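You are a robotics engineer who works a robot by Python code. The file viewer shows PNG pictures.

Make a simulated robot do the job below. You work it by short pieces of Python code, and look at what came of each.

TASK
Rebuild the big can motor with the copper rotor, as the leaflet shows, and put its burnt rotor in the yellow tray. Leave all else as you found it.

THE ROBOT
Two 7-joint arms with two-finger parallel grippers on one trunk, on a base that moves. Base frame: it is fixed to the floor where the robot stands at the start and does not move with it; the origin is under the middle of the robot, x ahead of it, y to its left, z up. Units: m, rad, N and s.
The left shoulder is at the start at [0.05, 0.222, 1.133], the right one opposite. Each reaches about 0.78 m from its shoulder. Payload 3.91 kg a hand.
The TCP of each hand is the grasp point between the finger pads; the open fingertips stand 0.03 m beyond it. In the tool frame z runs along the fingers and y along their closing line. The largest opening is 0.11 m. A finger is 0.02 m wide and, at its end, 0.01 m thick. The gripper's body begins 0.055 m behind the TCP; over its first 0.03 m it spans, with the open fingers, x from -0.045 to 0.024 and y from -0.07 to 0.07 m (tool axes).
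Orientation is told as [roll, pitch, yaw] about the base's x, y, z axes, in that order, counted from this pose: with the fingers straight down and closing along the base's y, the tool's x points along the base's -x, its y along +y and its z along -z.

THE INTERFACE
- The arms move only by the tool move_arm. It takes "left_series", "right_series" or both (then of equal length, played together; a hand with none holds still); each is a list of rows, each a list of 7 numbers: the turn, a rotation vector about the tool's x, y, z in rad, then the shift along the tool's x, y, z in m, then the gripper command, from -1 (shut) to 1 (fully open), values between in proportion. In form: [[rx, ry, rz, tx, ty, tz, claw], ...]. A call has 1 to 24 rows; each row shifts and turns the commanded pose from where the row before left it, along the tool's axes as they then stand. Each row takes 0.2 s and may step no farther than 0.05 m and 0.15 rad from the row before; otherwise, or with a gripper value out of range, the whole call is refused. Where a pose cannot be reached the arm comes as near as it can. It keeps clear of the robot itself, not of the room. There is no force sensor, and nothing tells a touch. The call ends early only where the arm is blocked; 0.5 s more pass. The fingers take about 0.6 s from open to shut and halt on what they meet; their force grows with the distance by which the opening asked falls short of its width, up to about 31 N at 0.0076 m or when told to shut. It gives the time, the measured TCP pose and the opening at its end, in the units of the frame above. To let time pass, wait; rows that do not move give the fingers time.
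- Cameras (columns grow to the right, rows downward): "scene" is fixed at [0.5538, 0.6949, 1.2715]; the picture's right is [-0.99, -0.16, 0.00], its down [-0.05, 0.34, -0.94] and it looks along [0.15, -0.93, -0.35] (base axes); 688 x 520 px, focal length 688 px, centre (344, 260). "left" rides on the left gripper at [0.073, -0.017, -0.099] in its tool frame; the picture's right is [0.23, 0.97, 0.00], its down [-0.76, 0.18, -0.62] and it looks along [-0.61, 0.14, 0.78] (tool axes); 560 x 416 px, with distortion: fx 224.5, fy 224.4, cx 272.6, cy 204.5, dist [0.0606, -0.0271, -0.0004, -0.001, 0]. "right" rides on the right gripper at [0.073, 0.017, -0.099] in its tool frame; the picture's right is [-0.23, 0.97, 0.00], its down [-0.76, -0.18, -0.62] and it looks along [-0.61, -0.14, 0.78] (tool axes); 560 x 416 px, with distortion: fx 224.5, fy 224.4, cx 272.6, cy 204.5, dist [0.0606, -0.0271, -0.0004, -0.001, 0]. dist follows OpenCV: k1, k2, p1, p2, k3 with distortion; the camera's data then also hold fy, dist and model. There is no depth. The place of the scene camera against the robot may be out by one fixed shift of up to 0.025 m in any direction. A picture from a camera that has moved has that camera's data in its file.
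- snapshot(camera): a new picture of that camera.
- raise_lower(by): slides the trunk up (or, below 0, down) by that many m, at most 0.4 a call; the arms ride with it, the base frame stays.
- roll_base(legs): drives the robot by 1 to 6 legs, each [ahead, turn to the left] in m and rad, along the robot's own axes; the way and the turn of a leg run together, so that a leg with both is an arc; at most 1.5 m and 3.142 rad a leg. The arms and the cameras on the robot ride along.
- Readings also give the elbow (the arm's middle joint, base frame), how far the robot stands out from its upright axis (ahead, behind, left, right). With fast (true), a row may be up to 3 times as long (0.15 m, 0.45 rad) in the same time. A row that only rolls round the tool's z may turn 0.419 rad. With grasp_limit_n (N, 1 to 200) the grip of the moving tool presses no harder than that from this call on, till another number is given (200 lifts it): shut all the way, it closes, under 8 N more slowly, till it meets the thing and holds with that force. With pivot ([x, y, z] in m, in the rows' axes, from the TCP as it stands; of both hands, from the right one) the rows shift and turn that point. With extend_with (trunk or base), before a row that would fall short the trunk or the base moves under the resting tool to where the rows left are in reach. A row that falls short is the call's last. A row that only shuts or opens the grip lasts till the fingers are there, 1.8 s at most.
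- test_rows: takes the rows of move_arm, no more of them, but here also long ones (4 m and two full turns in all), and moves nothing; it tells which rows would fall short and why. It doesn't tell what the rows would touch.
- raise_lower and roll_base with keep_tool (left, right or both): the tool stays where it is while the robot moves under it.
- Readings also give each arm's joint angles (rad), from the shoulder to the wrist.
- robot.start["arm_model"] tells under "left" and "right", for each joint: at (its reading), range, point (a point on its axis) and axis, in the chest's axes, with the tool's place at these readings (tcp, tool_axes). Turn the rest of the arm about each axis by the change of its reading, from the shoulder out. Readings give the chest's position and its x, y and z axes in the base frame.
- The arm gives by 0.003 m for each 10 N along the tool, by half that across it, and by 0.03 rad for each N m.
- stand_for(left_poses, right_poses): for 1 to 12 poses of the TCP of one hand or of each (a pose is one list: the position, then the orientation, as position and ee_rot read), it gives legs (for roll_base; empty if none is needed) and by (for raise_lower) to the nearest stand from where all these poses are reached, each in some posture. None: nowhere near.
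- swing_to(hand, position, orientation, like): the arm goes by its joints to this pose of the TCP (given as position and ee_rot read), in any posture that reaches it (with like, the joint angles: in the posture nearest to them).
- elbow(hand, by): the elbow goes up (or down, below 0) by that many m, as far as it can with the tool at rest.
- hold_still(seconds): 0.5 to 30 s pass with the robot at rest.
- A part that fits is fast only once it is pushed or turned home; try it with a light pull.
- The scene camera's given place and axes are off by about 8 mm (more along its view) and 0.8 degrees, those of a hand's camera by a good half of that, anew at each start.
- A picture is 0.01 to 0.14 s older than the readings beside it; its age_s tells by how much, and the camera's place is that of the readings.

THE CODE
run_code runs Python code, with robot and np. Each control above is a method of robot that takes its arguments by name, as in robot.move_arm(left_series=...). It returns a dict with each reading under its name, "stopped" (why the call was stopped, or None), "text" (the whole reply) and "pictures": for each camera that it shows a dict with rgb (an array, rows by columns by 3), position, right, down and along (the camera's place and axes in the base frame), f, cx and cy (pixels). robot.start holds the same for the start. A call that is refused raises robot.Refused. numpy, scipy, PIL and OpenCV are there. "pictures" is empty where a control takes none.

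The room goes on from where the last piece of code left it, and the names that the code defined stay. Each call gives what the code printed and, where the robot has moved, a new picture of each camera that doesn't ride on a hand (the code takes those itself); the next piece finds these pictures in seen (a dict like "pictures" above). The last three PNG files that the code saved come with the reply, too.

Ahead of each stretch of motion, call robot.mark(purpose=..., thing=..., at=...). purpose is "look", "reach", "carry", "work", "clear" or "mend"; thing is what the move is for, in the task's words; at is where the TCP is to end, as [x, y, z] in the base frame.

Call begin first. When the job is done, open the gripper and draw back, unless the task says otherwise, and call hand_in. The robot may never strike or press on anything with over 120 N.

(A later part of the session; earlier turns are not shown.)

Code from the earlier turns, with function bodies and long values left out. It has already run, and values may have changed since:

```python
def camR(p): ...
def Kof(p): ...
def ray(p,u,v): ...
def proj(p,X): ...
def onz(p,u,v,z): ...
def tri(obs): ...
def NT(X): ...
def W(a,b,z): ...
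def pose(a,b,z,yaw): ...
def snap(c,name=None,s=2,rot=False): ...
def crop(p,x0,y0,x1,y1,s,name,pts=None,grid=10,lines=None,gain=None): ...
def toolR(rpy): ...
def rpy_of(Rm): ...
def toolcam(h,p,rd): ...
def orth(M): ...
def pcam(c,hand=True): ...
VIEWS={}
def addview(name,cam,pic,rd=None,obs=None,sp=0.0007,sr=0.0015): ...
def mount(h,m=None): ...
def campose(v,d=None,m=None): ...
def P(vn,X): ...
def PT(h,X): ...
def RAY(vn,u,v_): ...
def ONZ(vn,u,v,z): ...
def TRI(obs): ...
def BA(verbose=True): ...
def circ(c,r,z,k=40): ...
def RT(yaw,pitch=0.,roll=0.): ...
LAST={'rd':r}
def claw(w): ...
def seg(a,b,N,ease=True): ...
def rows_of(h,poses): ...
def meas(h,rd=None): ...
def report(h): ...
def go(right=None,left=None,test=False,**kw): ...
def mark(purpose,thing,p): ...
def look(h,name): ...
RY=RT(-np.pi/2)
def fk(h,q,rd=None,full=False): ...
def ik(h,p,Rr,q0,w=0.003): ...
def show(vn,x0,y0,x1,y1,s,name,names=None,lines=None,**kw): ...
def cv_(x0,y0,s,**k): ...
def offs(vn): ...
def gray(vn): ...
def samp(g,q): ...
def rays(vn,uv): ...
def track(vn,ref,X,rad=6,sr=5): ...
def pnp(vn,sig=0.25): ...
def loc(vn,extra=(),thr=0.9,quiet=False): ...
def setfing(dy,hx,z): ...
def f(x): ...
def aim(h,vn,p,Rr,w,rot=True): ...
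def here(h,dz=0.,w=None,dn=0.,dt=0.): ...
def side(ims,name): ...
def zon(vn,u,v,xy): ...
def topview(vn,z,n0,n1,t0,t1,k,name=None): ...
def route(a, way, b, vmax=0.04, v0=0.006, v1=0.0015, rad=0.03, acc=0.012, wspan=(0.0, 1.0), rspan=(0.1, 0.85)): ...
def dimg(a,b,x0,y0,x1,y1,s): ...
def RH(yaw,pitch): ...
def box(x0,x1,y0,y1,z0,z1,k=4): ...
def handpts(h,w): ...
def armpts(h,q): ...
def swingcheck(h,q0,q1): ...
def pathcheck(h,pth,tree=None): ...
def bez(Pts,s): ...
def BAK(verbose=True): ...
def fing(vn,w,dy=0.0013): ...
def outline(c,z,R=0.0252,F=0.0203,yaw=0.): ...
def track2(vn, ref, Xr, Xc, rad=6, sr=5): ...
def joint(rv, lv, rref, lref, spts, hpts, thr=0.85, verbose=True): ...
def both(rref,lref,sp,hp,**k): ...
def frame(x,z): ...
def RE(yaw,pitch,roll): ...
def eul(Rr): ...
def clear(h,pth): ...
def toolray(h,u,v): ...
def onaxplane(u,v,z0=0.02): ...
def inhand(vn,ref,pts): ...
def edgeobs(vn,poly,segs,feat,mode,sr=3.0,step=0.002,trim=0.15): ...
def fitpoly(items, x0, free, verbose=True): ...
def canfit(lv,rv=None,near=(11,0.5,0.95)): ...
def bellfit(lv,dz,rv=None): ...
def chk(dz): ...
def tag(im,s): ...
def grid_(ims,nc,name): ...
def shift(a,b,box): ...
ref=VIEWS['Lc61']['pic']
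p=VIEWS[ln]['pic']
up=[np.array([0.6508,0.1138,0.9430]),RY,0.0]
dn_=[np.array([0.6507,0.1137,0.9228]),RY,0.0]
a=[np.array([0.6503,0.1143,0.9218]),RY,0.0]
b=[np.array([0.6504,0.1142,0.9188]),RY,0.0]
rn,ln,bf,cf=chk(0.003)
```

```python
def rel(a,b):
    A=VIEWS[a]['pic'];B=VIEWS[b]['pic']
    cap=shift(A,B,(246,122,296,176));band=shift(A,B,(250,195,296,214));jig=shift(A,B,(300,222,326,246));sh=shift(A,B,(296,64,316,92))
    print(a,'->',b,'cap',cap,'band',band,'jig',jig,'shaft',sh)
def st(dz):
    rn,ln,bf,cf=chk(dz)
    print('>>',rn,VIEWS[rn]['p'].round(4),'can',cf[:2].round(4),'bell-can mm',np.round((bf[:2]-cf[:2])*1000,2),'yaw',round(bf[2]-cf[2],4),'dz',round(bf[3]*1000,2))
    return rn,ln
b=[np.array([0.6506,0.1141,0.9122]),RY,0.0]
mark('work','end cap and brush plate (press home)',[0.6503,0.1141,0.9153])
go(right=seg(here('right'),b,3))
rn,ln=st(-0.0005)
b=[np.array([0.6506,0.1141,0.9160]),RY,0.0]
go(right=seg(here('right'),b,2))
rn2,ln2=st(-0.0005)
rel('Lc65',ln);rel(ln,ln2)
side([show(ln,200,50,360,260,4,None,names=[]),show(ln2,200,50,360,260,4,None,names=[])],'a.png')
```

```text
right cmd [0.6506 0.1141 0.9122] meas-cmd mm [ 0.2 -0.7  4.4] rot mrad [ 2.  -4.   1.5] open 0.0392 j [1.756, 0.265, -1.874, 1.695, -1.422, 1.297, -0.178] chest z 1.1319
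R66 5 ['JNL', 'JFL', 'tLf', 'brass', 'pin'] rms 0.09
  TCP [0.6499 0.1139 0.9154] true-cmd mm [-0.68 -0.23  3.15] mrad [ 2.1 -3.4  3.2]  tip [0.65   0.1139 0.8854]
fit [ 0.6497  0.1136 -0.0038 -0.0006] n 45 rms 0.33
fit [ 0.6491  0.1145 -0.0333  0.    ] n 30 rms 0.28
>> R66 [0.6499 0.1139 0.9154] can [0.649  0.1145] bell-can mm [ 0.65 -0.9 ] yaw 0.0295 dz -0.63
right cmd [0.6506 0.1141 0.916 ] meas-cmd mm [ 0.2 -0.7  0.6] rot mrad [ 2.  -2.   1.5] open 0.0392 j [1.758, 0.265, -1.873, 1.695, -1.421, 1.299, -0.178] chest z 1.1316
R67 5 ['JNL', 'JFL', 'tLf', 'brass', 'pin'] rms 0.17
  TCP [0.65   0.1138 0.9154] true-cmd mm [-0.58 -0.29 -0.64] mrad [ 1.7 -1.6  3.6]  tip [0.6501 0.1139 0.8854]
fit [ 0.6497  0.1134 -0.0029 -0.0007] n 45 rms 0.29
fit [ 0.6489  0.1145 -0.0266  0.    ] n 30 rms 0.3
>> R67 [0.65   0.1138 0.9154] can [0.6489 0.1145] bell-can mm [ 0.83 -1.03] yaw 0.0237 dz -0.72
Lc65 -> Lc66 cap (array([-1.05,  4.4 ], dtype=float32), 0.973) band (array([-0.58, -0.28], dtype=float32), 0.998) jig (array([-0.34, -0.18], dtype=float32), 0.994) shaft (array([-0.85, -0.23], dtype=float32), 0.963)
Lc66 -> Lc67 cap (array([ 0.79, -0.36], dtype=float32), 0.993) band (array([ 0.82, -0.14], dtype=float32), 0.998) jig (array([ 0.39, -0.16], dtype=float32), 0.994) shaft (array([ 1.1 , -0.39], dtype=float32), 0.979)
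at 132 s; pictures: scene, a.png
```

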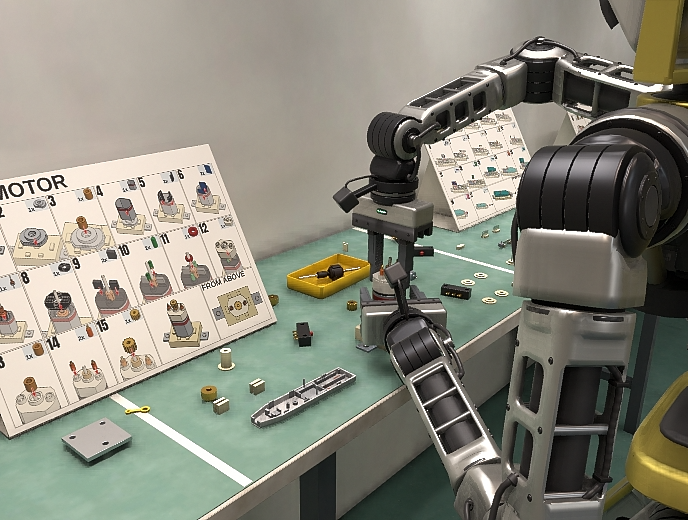

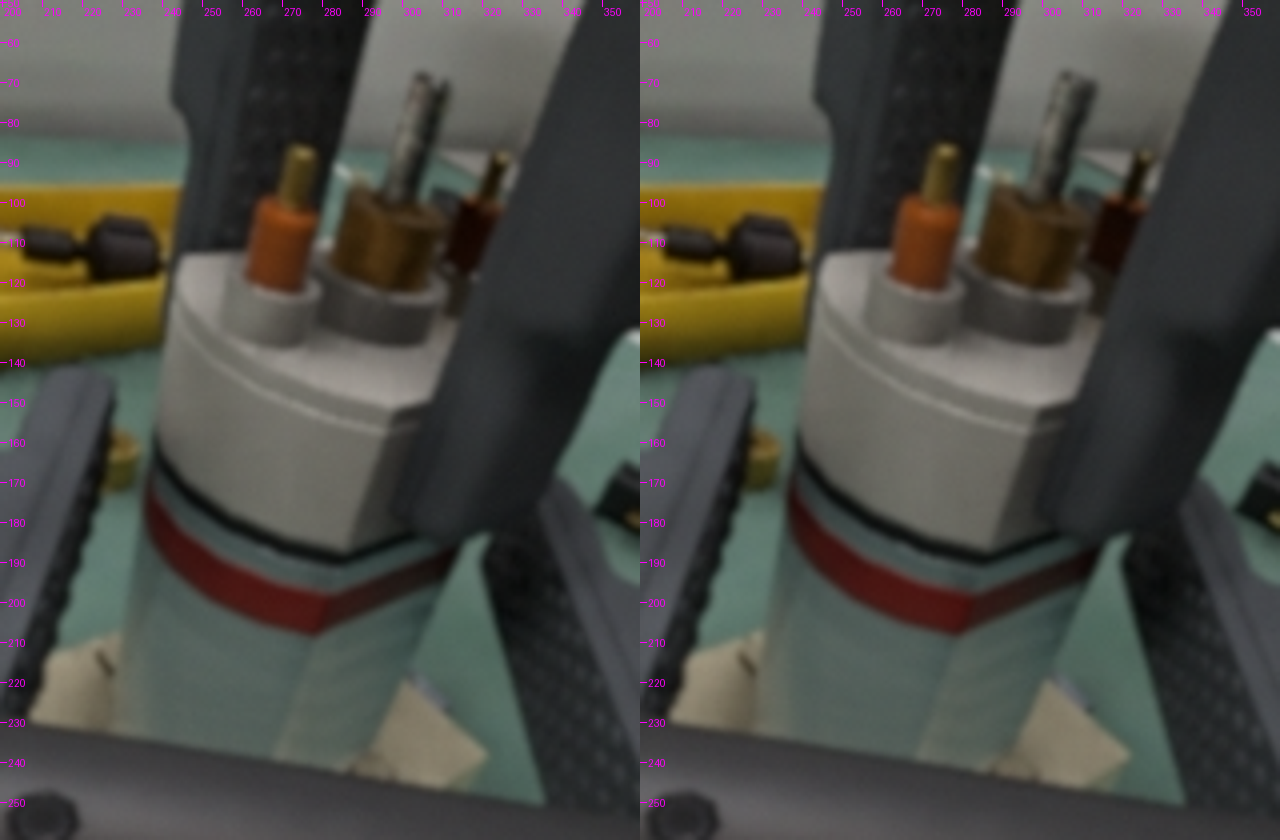

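```python
a=[np.array([0.6506,0.1141,0.9160]),RY,0.047]
b=[np.array([0.6504,0.1141,0.9112]),RY,0.047]
mark('reach','brush plate (grip its rim to press it home)',[0.6500,0.1139,0.9094])
go(right=[a,a]+seg(a,b,3))
rn,ln=st(-0.0005)
rel('Lc67',ln)
side([show('Lc67',200,50,360,260,4,None,names=[]),show(ln,200,50,360,260,4,None,names=[])],'a.png')
side([show('R11',220,100,320,240,6,None,names=[]),show(rn,220,100,320,240,6,None,names=[])],'b.png')
```

```text
right cmd [0.6504 0.1141 0.9112] meas-cmd mm [-2.1 -1.4  0. ] rot mrad [ 2.  -2.   1.5] open 0.0474 j [1.751, 0.267, -1.88, 1.7, -1.431, 1.29, -0.173] chest z 1.1311
R68 4 ['JNL', 'JFL', 'tLf', 'pin'] rms 0.09
  TCP [0.6489 0.113  0.9103] true-cmd mm [-1.55 -1.08 -0.87] mrad [ 2.5 -2.2  3.3]  tip [0.6489 0.1131 0.8803]
fit [ 0.6496  0.1134 -0.0061 -0.0006] n 43 rms 0.3
fit [ 0.6491  0.1143 -0.0184  0.    ] n 30 rms 0.31
>> R68 [0.6489 0.113  0.9103] can [0.6491 0.1143] bell-can mm [ 0.49 -0.98] yaw 0.0123 dz -0.63
Lc67 -> Lc68 cap (array([0.14, 0.47], dtype=float32), 0.991) band (array([0.11, 0.4 ], dtype=float32), 0.998) jig (array([0.26, 0.44], dtype=float32), 0.956) shaft (array([-0.05,  0.36], dtype=float32), 0.979)
at 134 s; pictures: scene, a.png, b.png
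```

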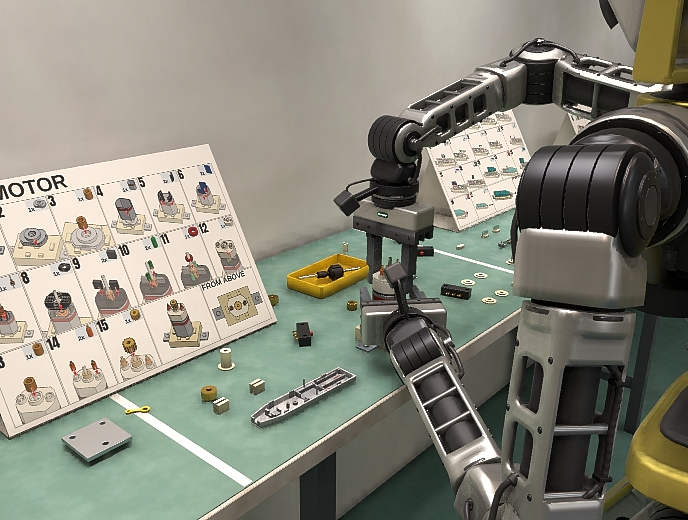

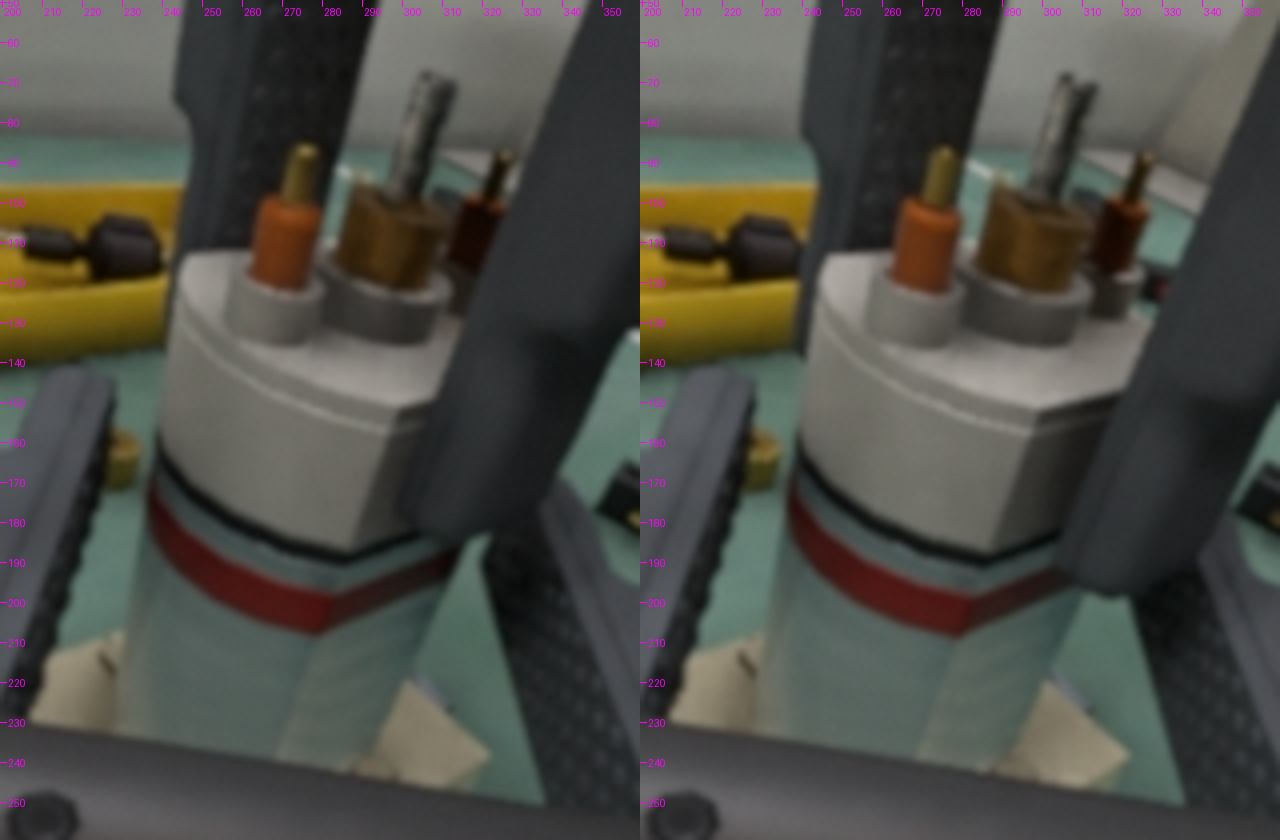

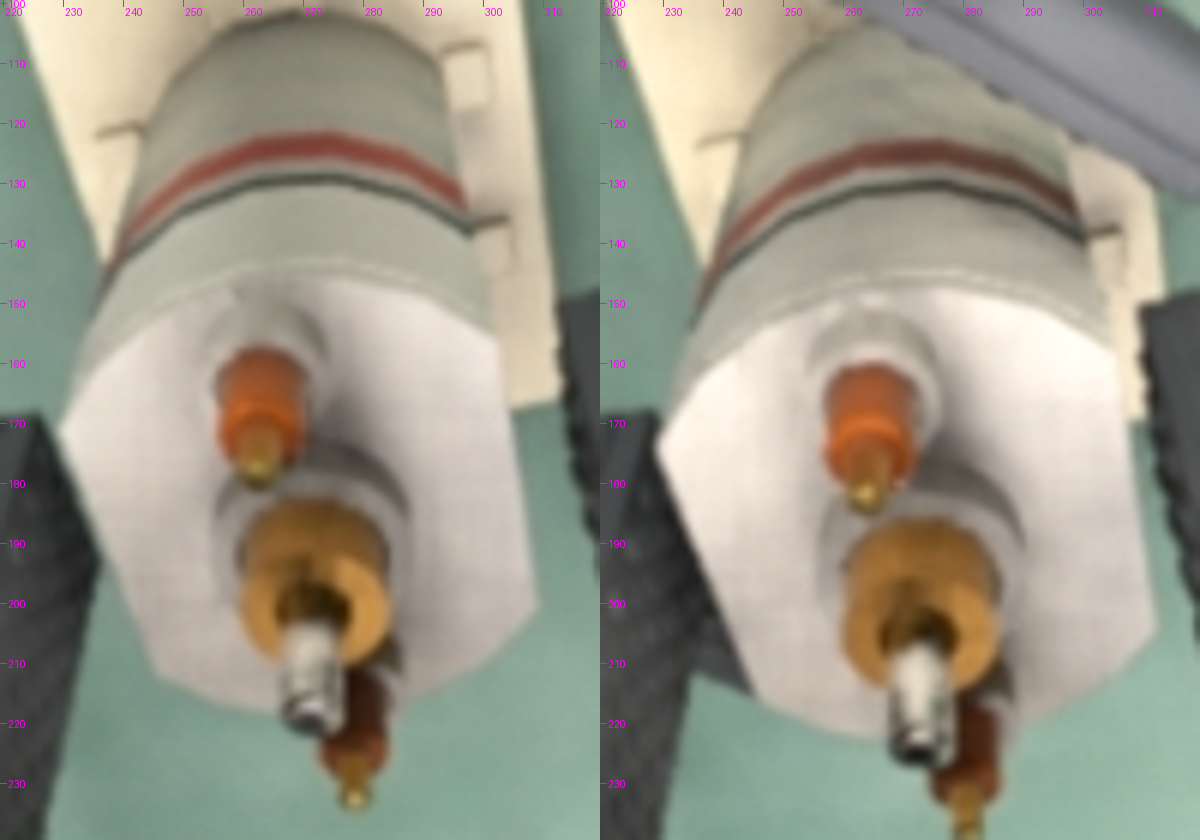

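```python
def fing(rn,w):
    p=VIEWS[rn]['p'];z=p[2]-0.03;n0=p[0]-w/2
    return [np.array([[n0,p[1]+.01,z+.02],[n0,p[1]+.01,z],[n0-.01,p[1]+.01,z],[n0-.01,p[1]-.01,z]])]
ims=[]
for rn,ln,w in [('R67','Lc67',.0392),('R68','Lc68',.0474)]:
    ls=fing(rn,w)+[outline([0.6496,0.1134],z,.0252,.0203,0) for z in (0.8799,0.8779)]
    ims.append(show(ln,270,150,340,210,10,None,names=[],lines=ls,gain=0.55))
side(ims,'a.png')
side([show(ln,270,150,340,210,10,None,names=[],gain=0.55) for ln in ('Lc67','Lc68')],'b.png')
```

```text
at 134 s; pictures: a.png, b.png
```

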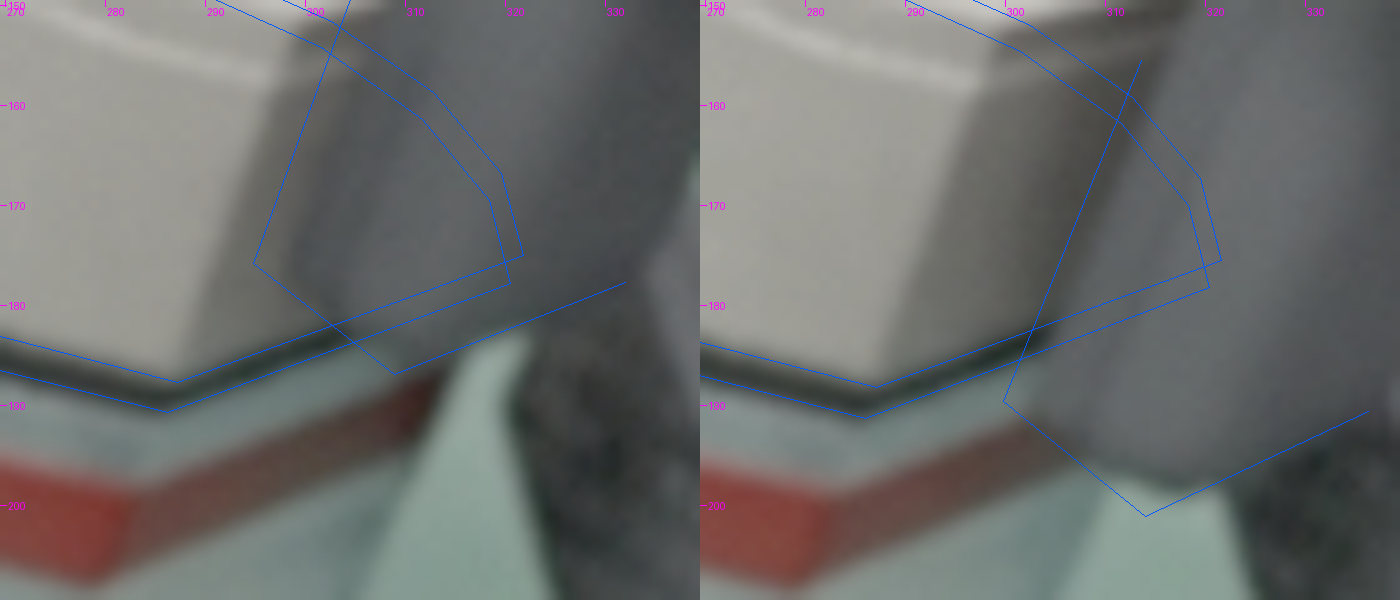

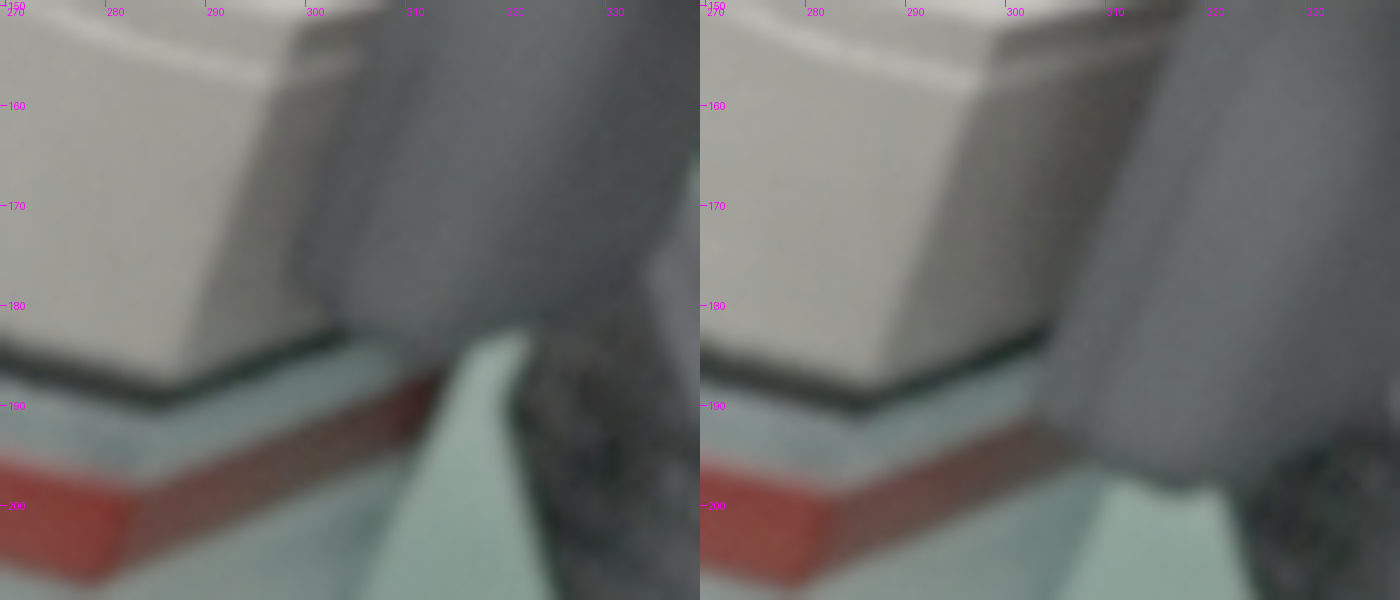

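```python
a=[np.array([0.6516,0.1146,0.9115]),RY,0.043]
b=[a[0].copy(),RY,0.0]
mark('work','end cap and brush plate (light pull to check the fit)',[0.6505,0.1139,0.9125])
go(right=[a,b,b])
rn,ln=st(-0.0005)
rel('Lc68',ln)
c=[a[0]+np.array([0,0,0.0024]),RY,0.0]
go(right=seg(b,c,2))
rn2,ln2=st(0.001)
rel(ln,ln2)
side([show(ln,200,50,360,260,4,None,names=[]),show(ln2,200,50,360,260,4,None,names=[])],'a.png')
```

```text
right cmd [0.6516 0.1146 0.9115] meas-cmd mm [-1.5 -0.5 -0.8] rot mrad [-4.   1.   2.5] open 0.0392 j [1.749, 0.258, -1.88, 1.688, -1.426, 1.297, -0.178] chest z 1.1311
R69 5 ['JNL', 'JFL', 'tLf', 'brass', 'pin'] rms 0.1
  TCP [0.6502 0.1141 0.9103] true-cmd mm [-1.43 -0.47 -1.17] mrad [-3.4  0.2  3.2]  tip [0.6502 0.114  0.8803]
fit [ 0.6499  0.1138 -0.0055 -0.0006] n 45 rms 0.41
fit [ 0.6496  0.1147 -0.0021  0.    ] n 30 rms 0.29
>> R69 [0.6502 0.1141 0.9103] can [0.6496 0.1147] bell-can mm [ 0.28 -0.88] yaw -0.0033 dz -0.64
Lc68 -> Lc69 cap (array([-1.58, -0.45], dtype=float32), 0.988) band (array([-0.89, -0.27], dtype=float32), 0.998) jig (array([-0.38, -0.37], dtype=float32), 0.949) shaft (array([-1.37, -0.77], dtype=float32), 0.979)
right cmd [0.6516 0.1146 0.9139] meas-cmd mm [-1.1 -0.7 -0.6] rot mrad [-1.  -2.   0.5] open 0.0392 j [1.752, 0.262, -1.876, 1.693, -1.424, 1.299, -0.176] chest z 1.1311
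R70 5 ['JNL', 'JFL', 'tLf', 'brass', 'pin'] rms 0.14
  TCP [0.6499 0.1137 0.9128] true-cmd mm [-1.65 -0.88 -1.11] mrad [-0.8 -1.5  3.5]  tip [0.65   0.1137 0.8828]
fit [ 0.6497  0.1135 -0.0036  0.0018] n 44 rms 0.35
fit [ 0.649   0.1143 -0.0203  0.    ] n 30 rms 0.3
>> R70 [0.6499 0.1137 0.9128] can [0.649  0.1143] bell-can mm [ 0.7  -0.81] yaw 0.0167 dz 1.77
Lc69 -> Lc70 cap (array([ 2.13, -4.4 ], dtype=float32), 0.979) band (array([0.75, 0.17], dtype=float32), 0.998) jig (array([ 0.05, -0.1 ], dtype=float32), 0.995) shaft (array([1.26, 0.85], dtype=float32), 0.957)
at 136 s; pictures: scene, a.png
```

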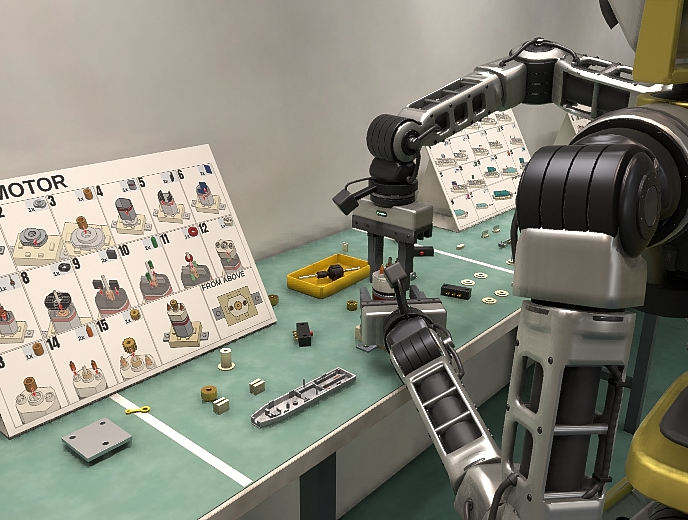

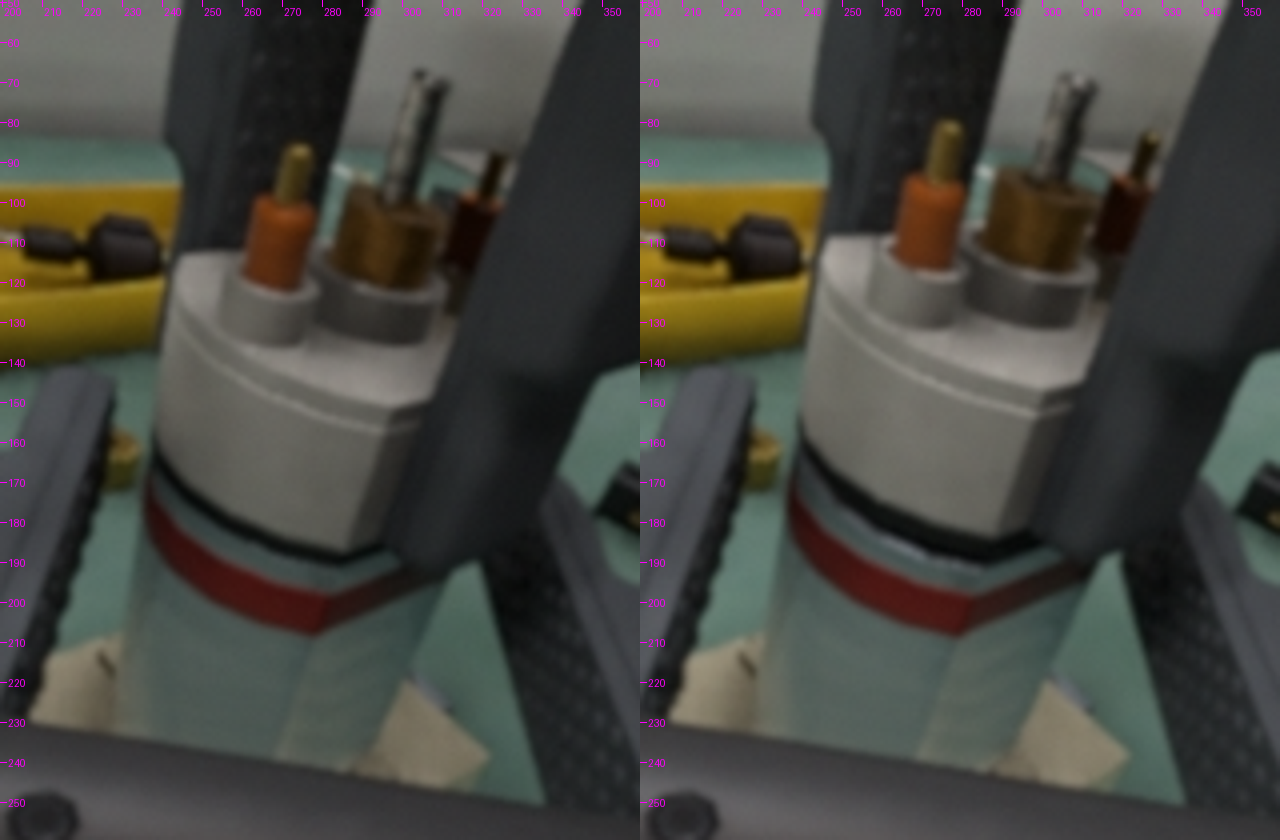

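```python
a=[np.array([0.6513,0.1147,0.9112]),RY,0.0]
o=[a[0].copy(),RY,0.044]
b=[np.array([0.6512,0.1146,0.9094]),RY,0.044]
mark('reach','brush plate (grip its rim to press it home)',[0.6500,0.1140,0.9084])
go(right=seg(here('right'),a,2)+[o,o]+seg(o,b,2))
rn,ln=st(-0.0005)
ls=fing(rn,LAST['rd']['right_opening'])+[outline([0.6496,0.1134],z,.0252,.0203,0) for z in (0.8799,0.8779)]
show(ln,270,150,340,210,12,'a.png',names=[],lines=ls,gain=0.55)
```

```text
right cmd [0.6512 0.1146 0.9094] meas-cmd mm [-0.8 -1.2  0.7] rot mrad [-1.  -2.   0.5] open 0.0442 j [1.745, 0.26, -1.881, 1.688, -1.431, 1.292, -0.176] chest z 1.1311
R71 4 ['JNL', 'JFL', 'tLf', 'pin'] rms 0.1
  TCP [0.6502 0.1139 0.9084] true-cmd mm [-0.98 -0.71 -1.  ] mrad [-0.9 -0.7  2.2]  tip [0.6502 0.1139 0.8784]
fit [ 0.6493  0.1135 -0.0222  0.0008] n 44 rms 0.4
fit [ 0.6489  0.1143 -0.0346  0.    ] n 30 rms 0.37
>> R71 [0.6502 0.1139 0.9084] can [0.6489 0.1143] bell-can mm [ 0.35 -0.81] yaw 0.0124 dz 0.8
at 137 s; pictures: scene, a.png
```

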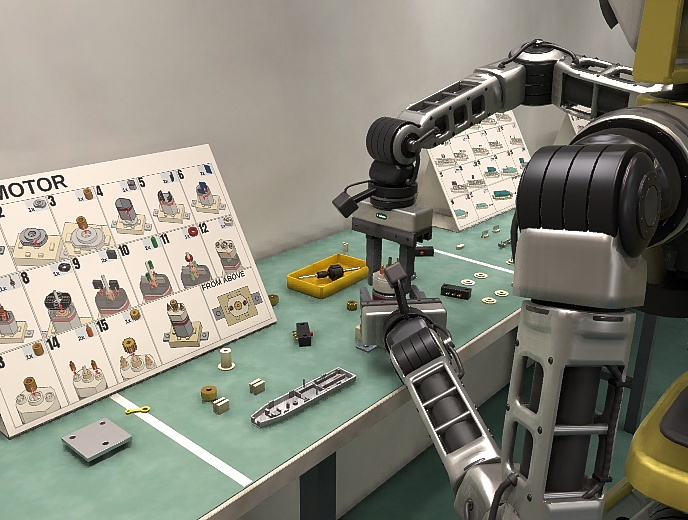

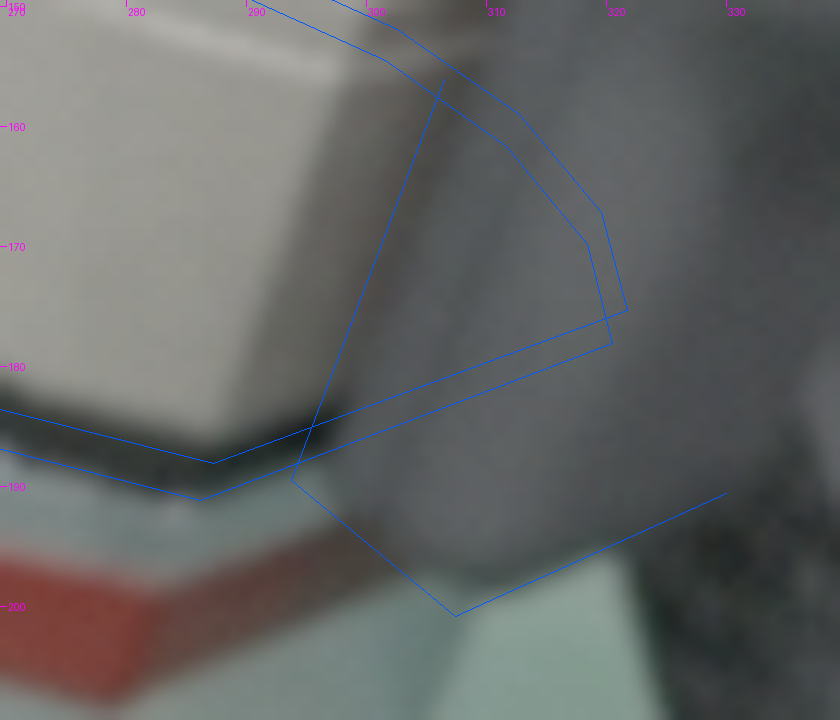

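```python
ref=VIEWS['Lc57']['pic']
def mshift(a,b,box,mask=None):
    return shift(a,b,box)[0]
for k in ['L32','L34','L39','Lc55','Lc56']+['Lc%d'%i for i in range(57,72)]:
    p=VIEWS[k]['pic']
    bd=mshift(ref,p,(244,197,290,214));jl=mshift(ref,p,(208,208,226,226));jr=mshift(ref,p,(302,224,326,246));sw=mshift(ref,p,(40,175,115,235))
    it=[(k,.8737,0,[0,1,2,(11,0.5,0.95)],'red','up'),(k,.8666,0,[0,1,2,(11,0.5,0.95)],'red','down')]
    print(k,'band',bd,'jl',jl,'jr',jr,'sw',sw,'net',np.round(bd-1.7*jr,2))
# heights of band in several views, all free
for lv,rv in [('L4','R21'),('L5','R22'),('L9','R28'),('L32','R43'),('Lc57','R57'),('Lc58','R58'),('Lc62','R62'),('Lc66','R66'),('Lc68','R68'),('Lc70','R70'),('Lc71','R71')]:
    it=[(lv,.8737,0,[0,1,2,(11,0.5,0.95)],'red','up'),(lv,.8666,0,[0,1,2,(11,0.5,0.95)],'red','down'),(rv,.8702,0,[0,1,2],'red','ridge')]
    try:
        x=fitpoly(it,[.65,.1135,-0.01,0],[0,1,3],verbose=False);print(lv,rv,np.round(x,4))
    except Exception as e: print(lv,e)
```

```text
L32 band [0.95 0.15] jl [0.04 0.1 ] jr [0.92 0.4 ] sw [ 0.19 -0.1 ] net [-0.61 -0.53]
L34 band [0.48 0.31] jl [-0.01  0.15] jr [0.34 0.34] sw [0.29 0.16] net [-0.1  -0.27]
L39 band [0.97 0.24] jl [0.06 0.09] jr [0.59 0.18] sw [0.28 0.02] net [-0.03 -0.07]
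Lc55 band [0.56 0.36] jl [-0.    0.08] jr [0.27 0.22] sw [0.13 0.15] net [ 0.1  -0.01]
Lc56 band [1.6  0.32] jl [0.12 0.03] jr [0.87 0.16] sw [ 0.5  -0.05] net [0.12 0.05]
Lc57 band [0. 0.] jl [0. 0.] jr [0. 0.] sw [0. 0.] net [0. 0.]
Lc58 band [1.82 1.03] jl [0.02 0.07] jr [0.39 0.19] sw [0.26 0.24] net [1.16 0.71]
Lc59 band [1.9  0.79] jl [0.06 0.1 ] jr [0.64 0.19] sw [0.32 0.05] net [0.81 0.47]
Lc60 band [1.68 0.98] jl [0.06 0.09] jr [0.3 0.2] sw [0.25 0.17] net [1.17 0.64]
Lc61 band [1.94 0.76] jl [0.04 0.11] jr [0.52 0.13] sw [0.34 0.05] net [1.06 0.54]
Lc62 band [-0.06  0.7 ] jl [-0.16  0.21] jr [-0.6   0.09] sw [-0.21  0.39] net [0.96 0.55]
Lc63 band [1.19 1.71] jl [0.04 0.12] jr [0.35 0.22] sw [0.11 0.25] net [0.6  1.34]
Lc64 band [1.46 0.98] jl [0.05 0.08] jr [0.46 0.21] sw [0.24 0.09] net [0.68 0.62]
Lc65 band [1.24 0.99] jl [0.04 0.08] jr [0.55 0.29] sw [0.13 0.09] net [0.3 0.5]
Lc66 band [0.74 0.75] jl [ 0.02 -0.08] jr [0.16 0.09] sw [-0.03  0.03] net [0.47 0.6 ]
Lc67 band [1.52 0.62] jl [0.11 0.01] jr [ 0.54 -0.02] sw [ 0.33 -0.08] net [0.6  0.65]
Lc68 band [1.62 1.02] jl [0.06 0.07] jr [0.77 0.43] sw [0.26 0.13] net [0.31 0.29]
Lc69 band [0.78 0.77] jl [0.05 0.02] jr [0.31 0.1 ] sw [0.15 0.09] net [0.25 0.6 ]
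Lc70 band [1.49 0.91] jl [0.07 0.1 ] jr [0.39 0.04] sw [0.32 0.08] net [0.83 0.84]
Lc71 band [1.57 0.87] jl [0.06 0.11] jr [0.49 0.12] sw [0.3  0.06] net [0.74 0.67]
L4 R21 [ 0.6501  0.113  -0.01   -0.0011]
L5 R22 [ 0.6499  0.1129 -0.01   -0.001 ]
L9 R28 [ 0.6499  0.1129 -0.01   -0.0008]
L32 R43 [ 0.6501  0.1139 -0.01   -0.0006]
Lc57 R57 [ 0.6503  0.1138 -0.01   -0.0006]
Lc58 R58 [ 0.6494  0.1136 -0.01   -0.0004]
Lc62 R62 [ 0.6494  0.1138 -0.01   -0.0003]
Lc66 R66 [ 0.6498  0.1138 -0.01   -0.0007]
Lc68 R68 [ 0.6496  0.1137 -0.01   -0.0006]
Lc70 R70 [ 0.6495  0.1137 -0.01   -0.0006]
Lc71 R71 [ 0.6496  0.1136 -0.01   -0.0008]
at 137 s; pictures: none, as the robot has not moved
```

```python
side([show(k,228,105,318,215,7,None,names=[],gain=0.7) for k in ('Lc68','Lc71')],'a.png')
side([show(k,220,100,320,240,6,None,names=[]) for k in ('R68','R71')],'b.png')
rel('Lc68','Lc71')
```

```text
Lc68 -> Lc71 cap (array([ 0.41, -2.55], dtype=float32), 0.982) band (array([-0.15, -0.17], dtype=float32), 0.997) jig (array([-0.3, -0.4], dtype=float32), 0.972) shaft (array([-0.09,  0.14], dtype=float32), 0.978)
at 137 s; pictures: a.png, b.png
```

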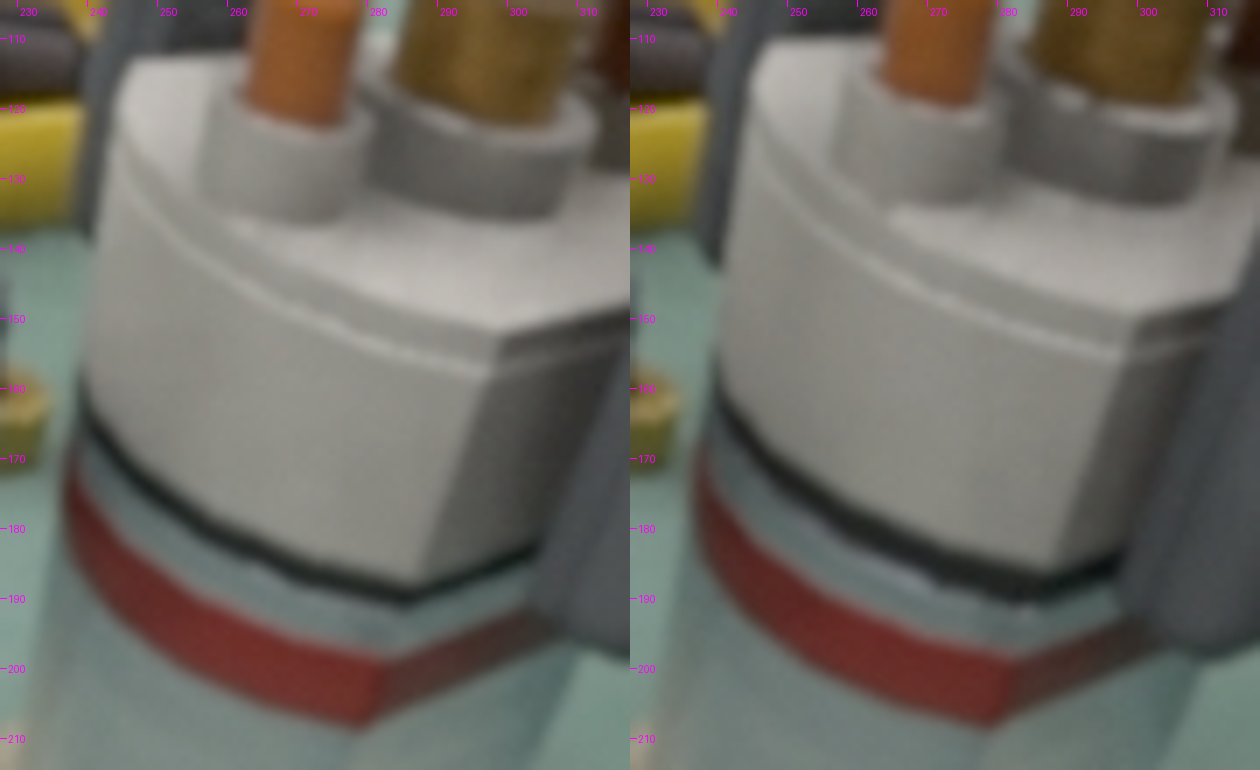

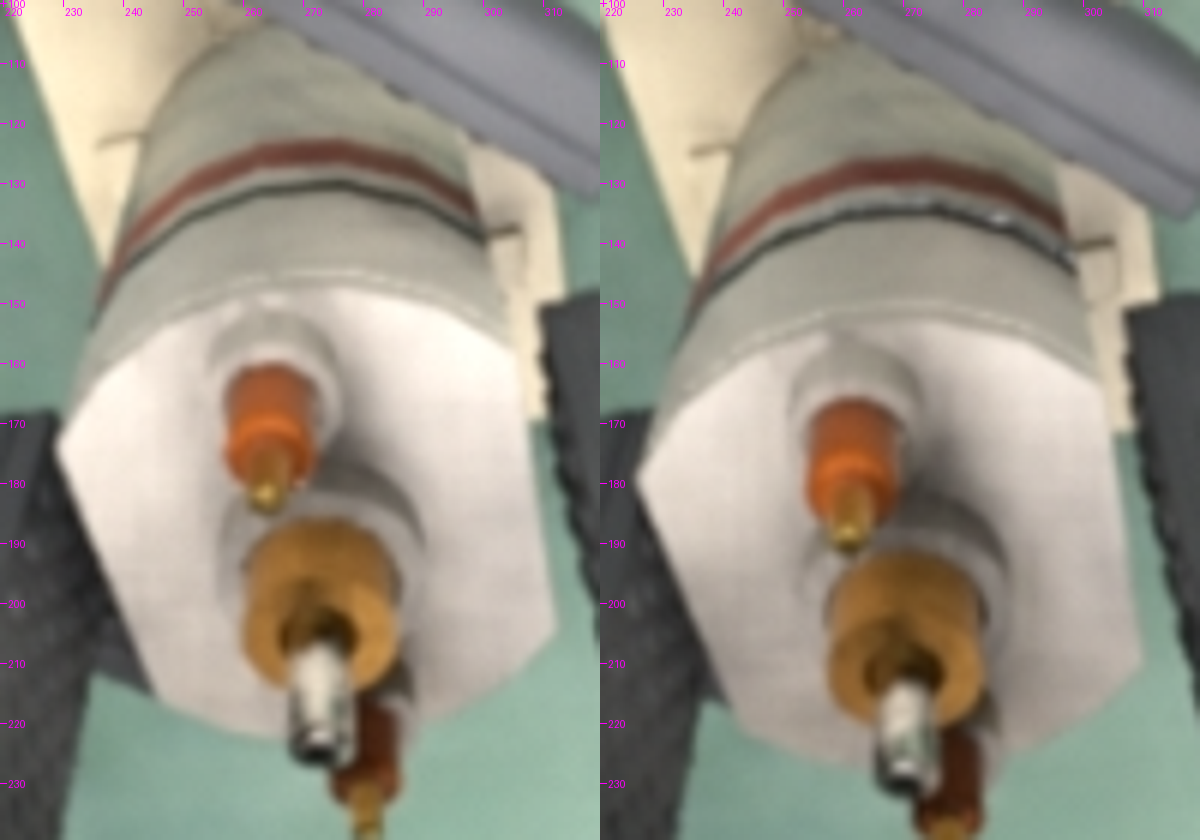

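```python
a=[np.array([0.6509,0.1146,0.9110]),RY,0.043]
b=[a[0].copy(),RY,0.0]
mark('mend','end cap and brush plate (lift clear, set on again)',[0.6498,0.1139,0.9300])
go(right=[a,b],grasp_limit_n=1)
rn,ln=st(0.0008)
rel('Lc71',ln)
ls=fing(rn,LAST['rd']['right_opening'])+[outline([0.6496,0.1134],z,.0252,.0203,0) for z in (0.8813,0.8793,0.8779)]
show(ln,270,150,340,210,12,'a.png',names=[],lines=ls,gain=0.55)
```

```text
right cmd [0.6509 0.1146 0.911 ] meas-cmd mm [-1.4 -0.7  0.3] rot mrad [-1.  -2.   0.5] open 0.04 j [1.747, 0.26, -1.878, 1.689, -1.428, 1.295, -0.176] chest z 1.1311
R72 5 ['JNL', 'JFL', 'tLf', 'brass', 'pin'] rms 0.11
  TCP [0.6501 0.114  0.91  ] true-cmd mm [-0.83 -0.58 -0.96] mrad [-2.2 -0.7  2.4]  tip [0.6501 0.1139 0.88  ]
fit [0.6499 0.1136 0.0061 0.0014] n 44 rms 0.3
fit [ 0.6488  0.1142 -0.0461  0.    ] n 30 rms 0.35
>> R72 [0.6501 0.114  0.91  ] can [0.6488 0.1142] bell-can mm [ 1.09 -0.62] yaw 0.0523 dz 1.39
Lc71 -> Lc72 cap (array([-0.06, -1.51], dtype=float32), 0.99) band (array([ 0.04, -0.  ], dtype=float32), 0.997) jig (array([-0.1 , -0.15], dtype=float32), 0.992) shaft (array([-0.18,  0.25], dtype=float32), 0.992)
at 138 s; pictures: scene, a.png
```

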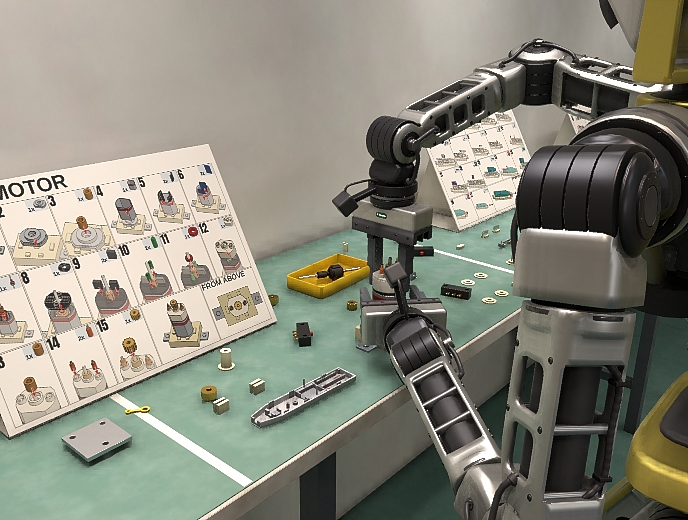

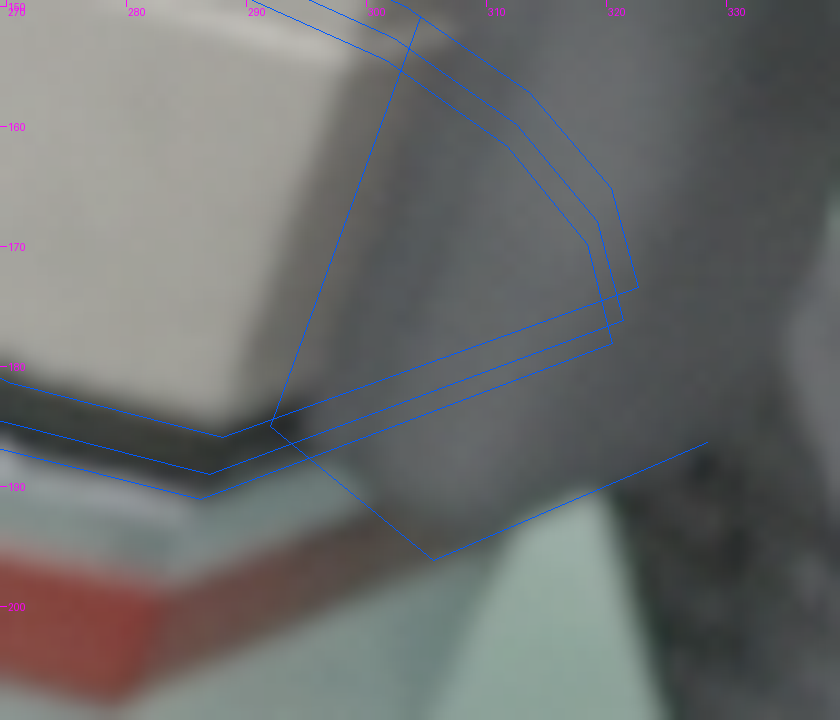

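```python
up=[np.array([0.6509,0.1144,0.9300]),RY,0.0]
go(right=seg(here('right'),up,4))
rn,ln=st(0.020)
side([show(k,200,30,360,260,4,None,names=[]) for k in ('Lc72',ln)],'a.png')
side([show(k,220,100,320,240,6,None,names=[]) for k in ('R72',rn)],'b.png')
print(shift(VIEWS['R72']['pic'],VIEWS[rn]['pic'],(240,150,300,200)))
```

```text
right cmd [0.6509 0.1144 0.93  ] meas-cmd mm [-1.9 -0.7 -1.3] rot mrad [-1.  -0.   0.5] open 0.04 j [1.777, 0.269, -1.852, 1.696, -1.398, 1.328, -0.182] chest z 1.1311
R73 5 ['JNL', 'JFL', 'tLf', 'brass', 'pin'] rms 0.1
  TCP [0.6501 0.1141 0.9289] true-cmd mm [-0.8  -0.26 -1.06] mrad [-2.5 -1.3  1.9]  tip [0.6501 0.1141 0.8989]
fit [0.6499 0.1138 0.0007 0.0205] n 45 rms 0.4
fit [ 0.6492  0.1143 -0.0153  0.    ] n 30 rms 0.32
>> R73 [0.6501 0.1141 0.9289] can [0.6492 0.1143] bell-can mm [ 0.71 -0.48] yaw 0.016 dz 20.47
(array([-0.15, -0.06], dtype=float32), 0.993)
at 140 s; pictures: scene, a.png, b.png
```

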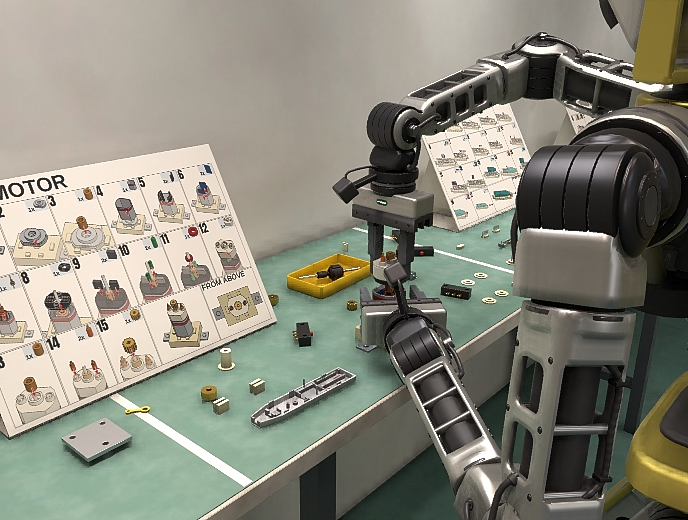

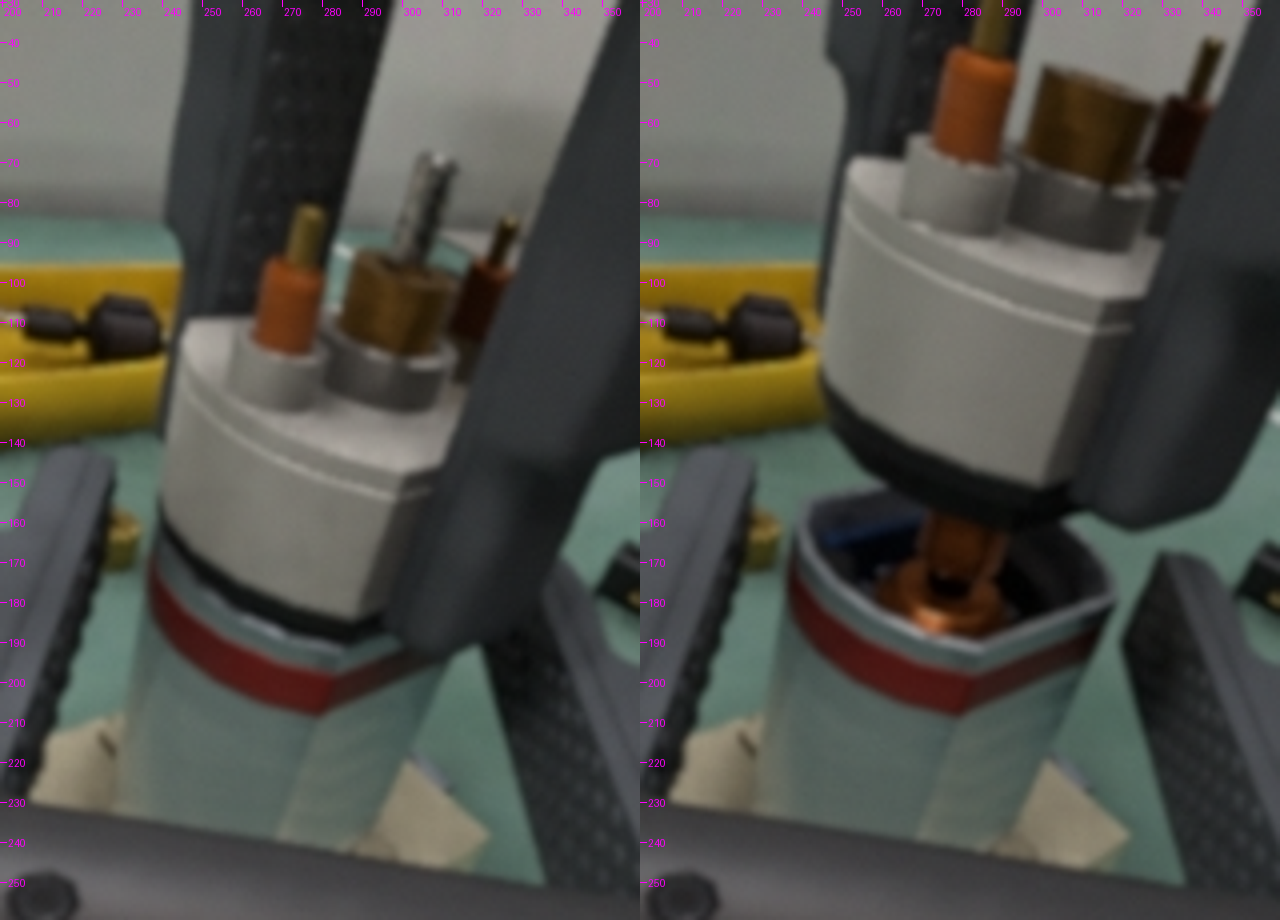

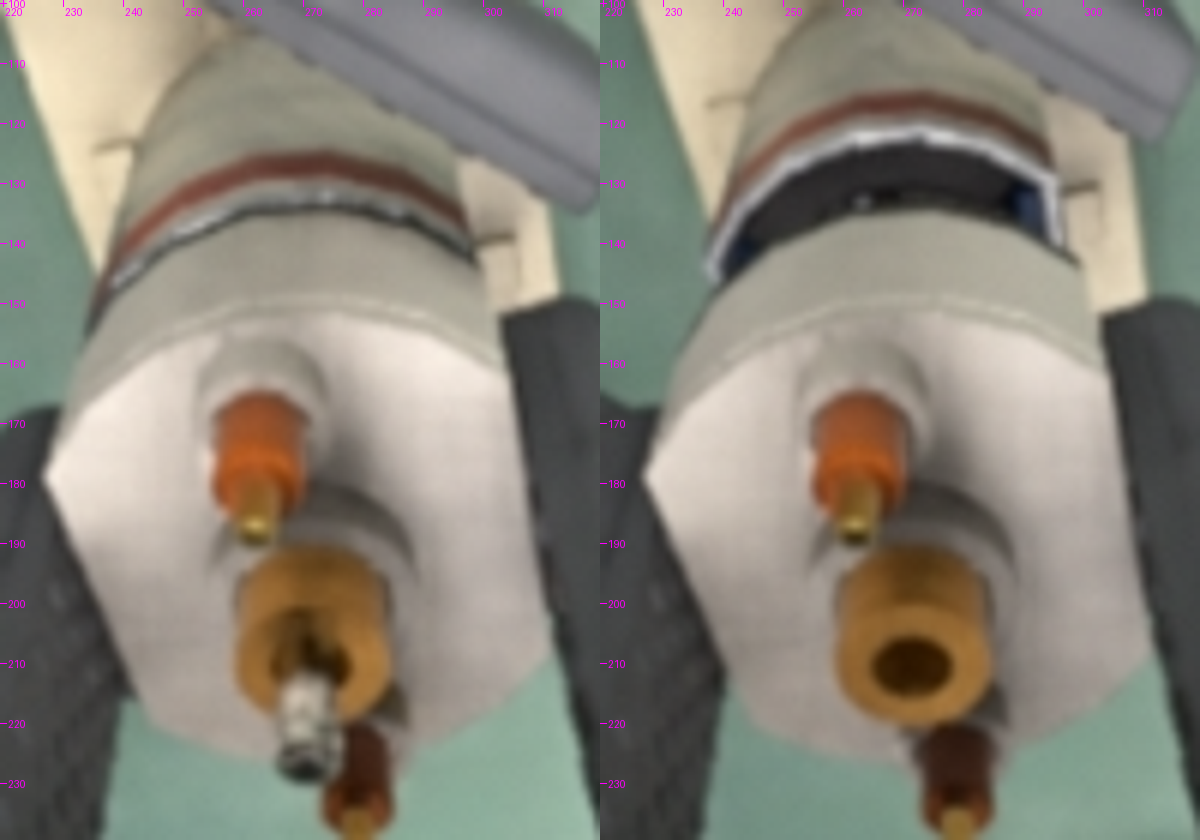

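```python
b=[np.array([0.6504,0.1143,0.9123]),RY,0.0]
mark('mend','end cap and brush plate (set on the can again)',[0.6498,0.1139,0.9095])
go(right=route(here('right'),[],b,vmax=0.007,v0=0.003,v1=0.001),grasp_limit_n=200)
rn,ln=st(0.003)
side([show(k,200,50,360,260,4,None,names=[]) for k in ('Lc72',ln)],'a.png')
```

```text
right cmd [0.6504 0.1143 0.9123] meas-cmd mm [0.1 0.5 2.5] rot mrad [-1.  -2.   0.5] open 0.0397 j [1.749, 0.26, -1.871, 1.689, -1.428, 1.304, -0.175] chest z 1.1312
R74 5 ['JNL', 'JFL', 'tLf', 'brass', 'pin'] rms 0.18
  TCP [0.6497 0.1148 0.9129] true-cmd mm [-0.71  0.46  0.62] mrad [-1.6 -0.6  2.3]  tip [0.6497 0.1147 0.8829]
fit [0.6494 0.1142 0.0016 0.0041] n 44 rms 0.32
fit [ 0.6491  0.1143 -0.0178  0.    ] n 30 rms 0.33
>> R74 [0.6497 0.1148 0.9129] can [0.6491 0.1143] bell-can mm [ 0.34 -0.09] yaw 0.0194 dz 4.13
at 141 s; pictures: scene, a.png
```

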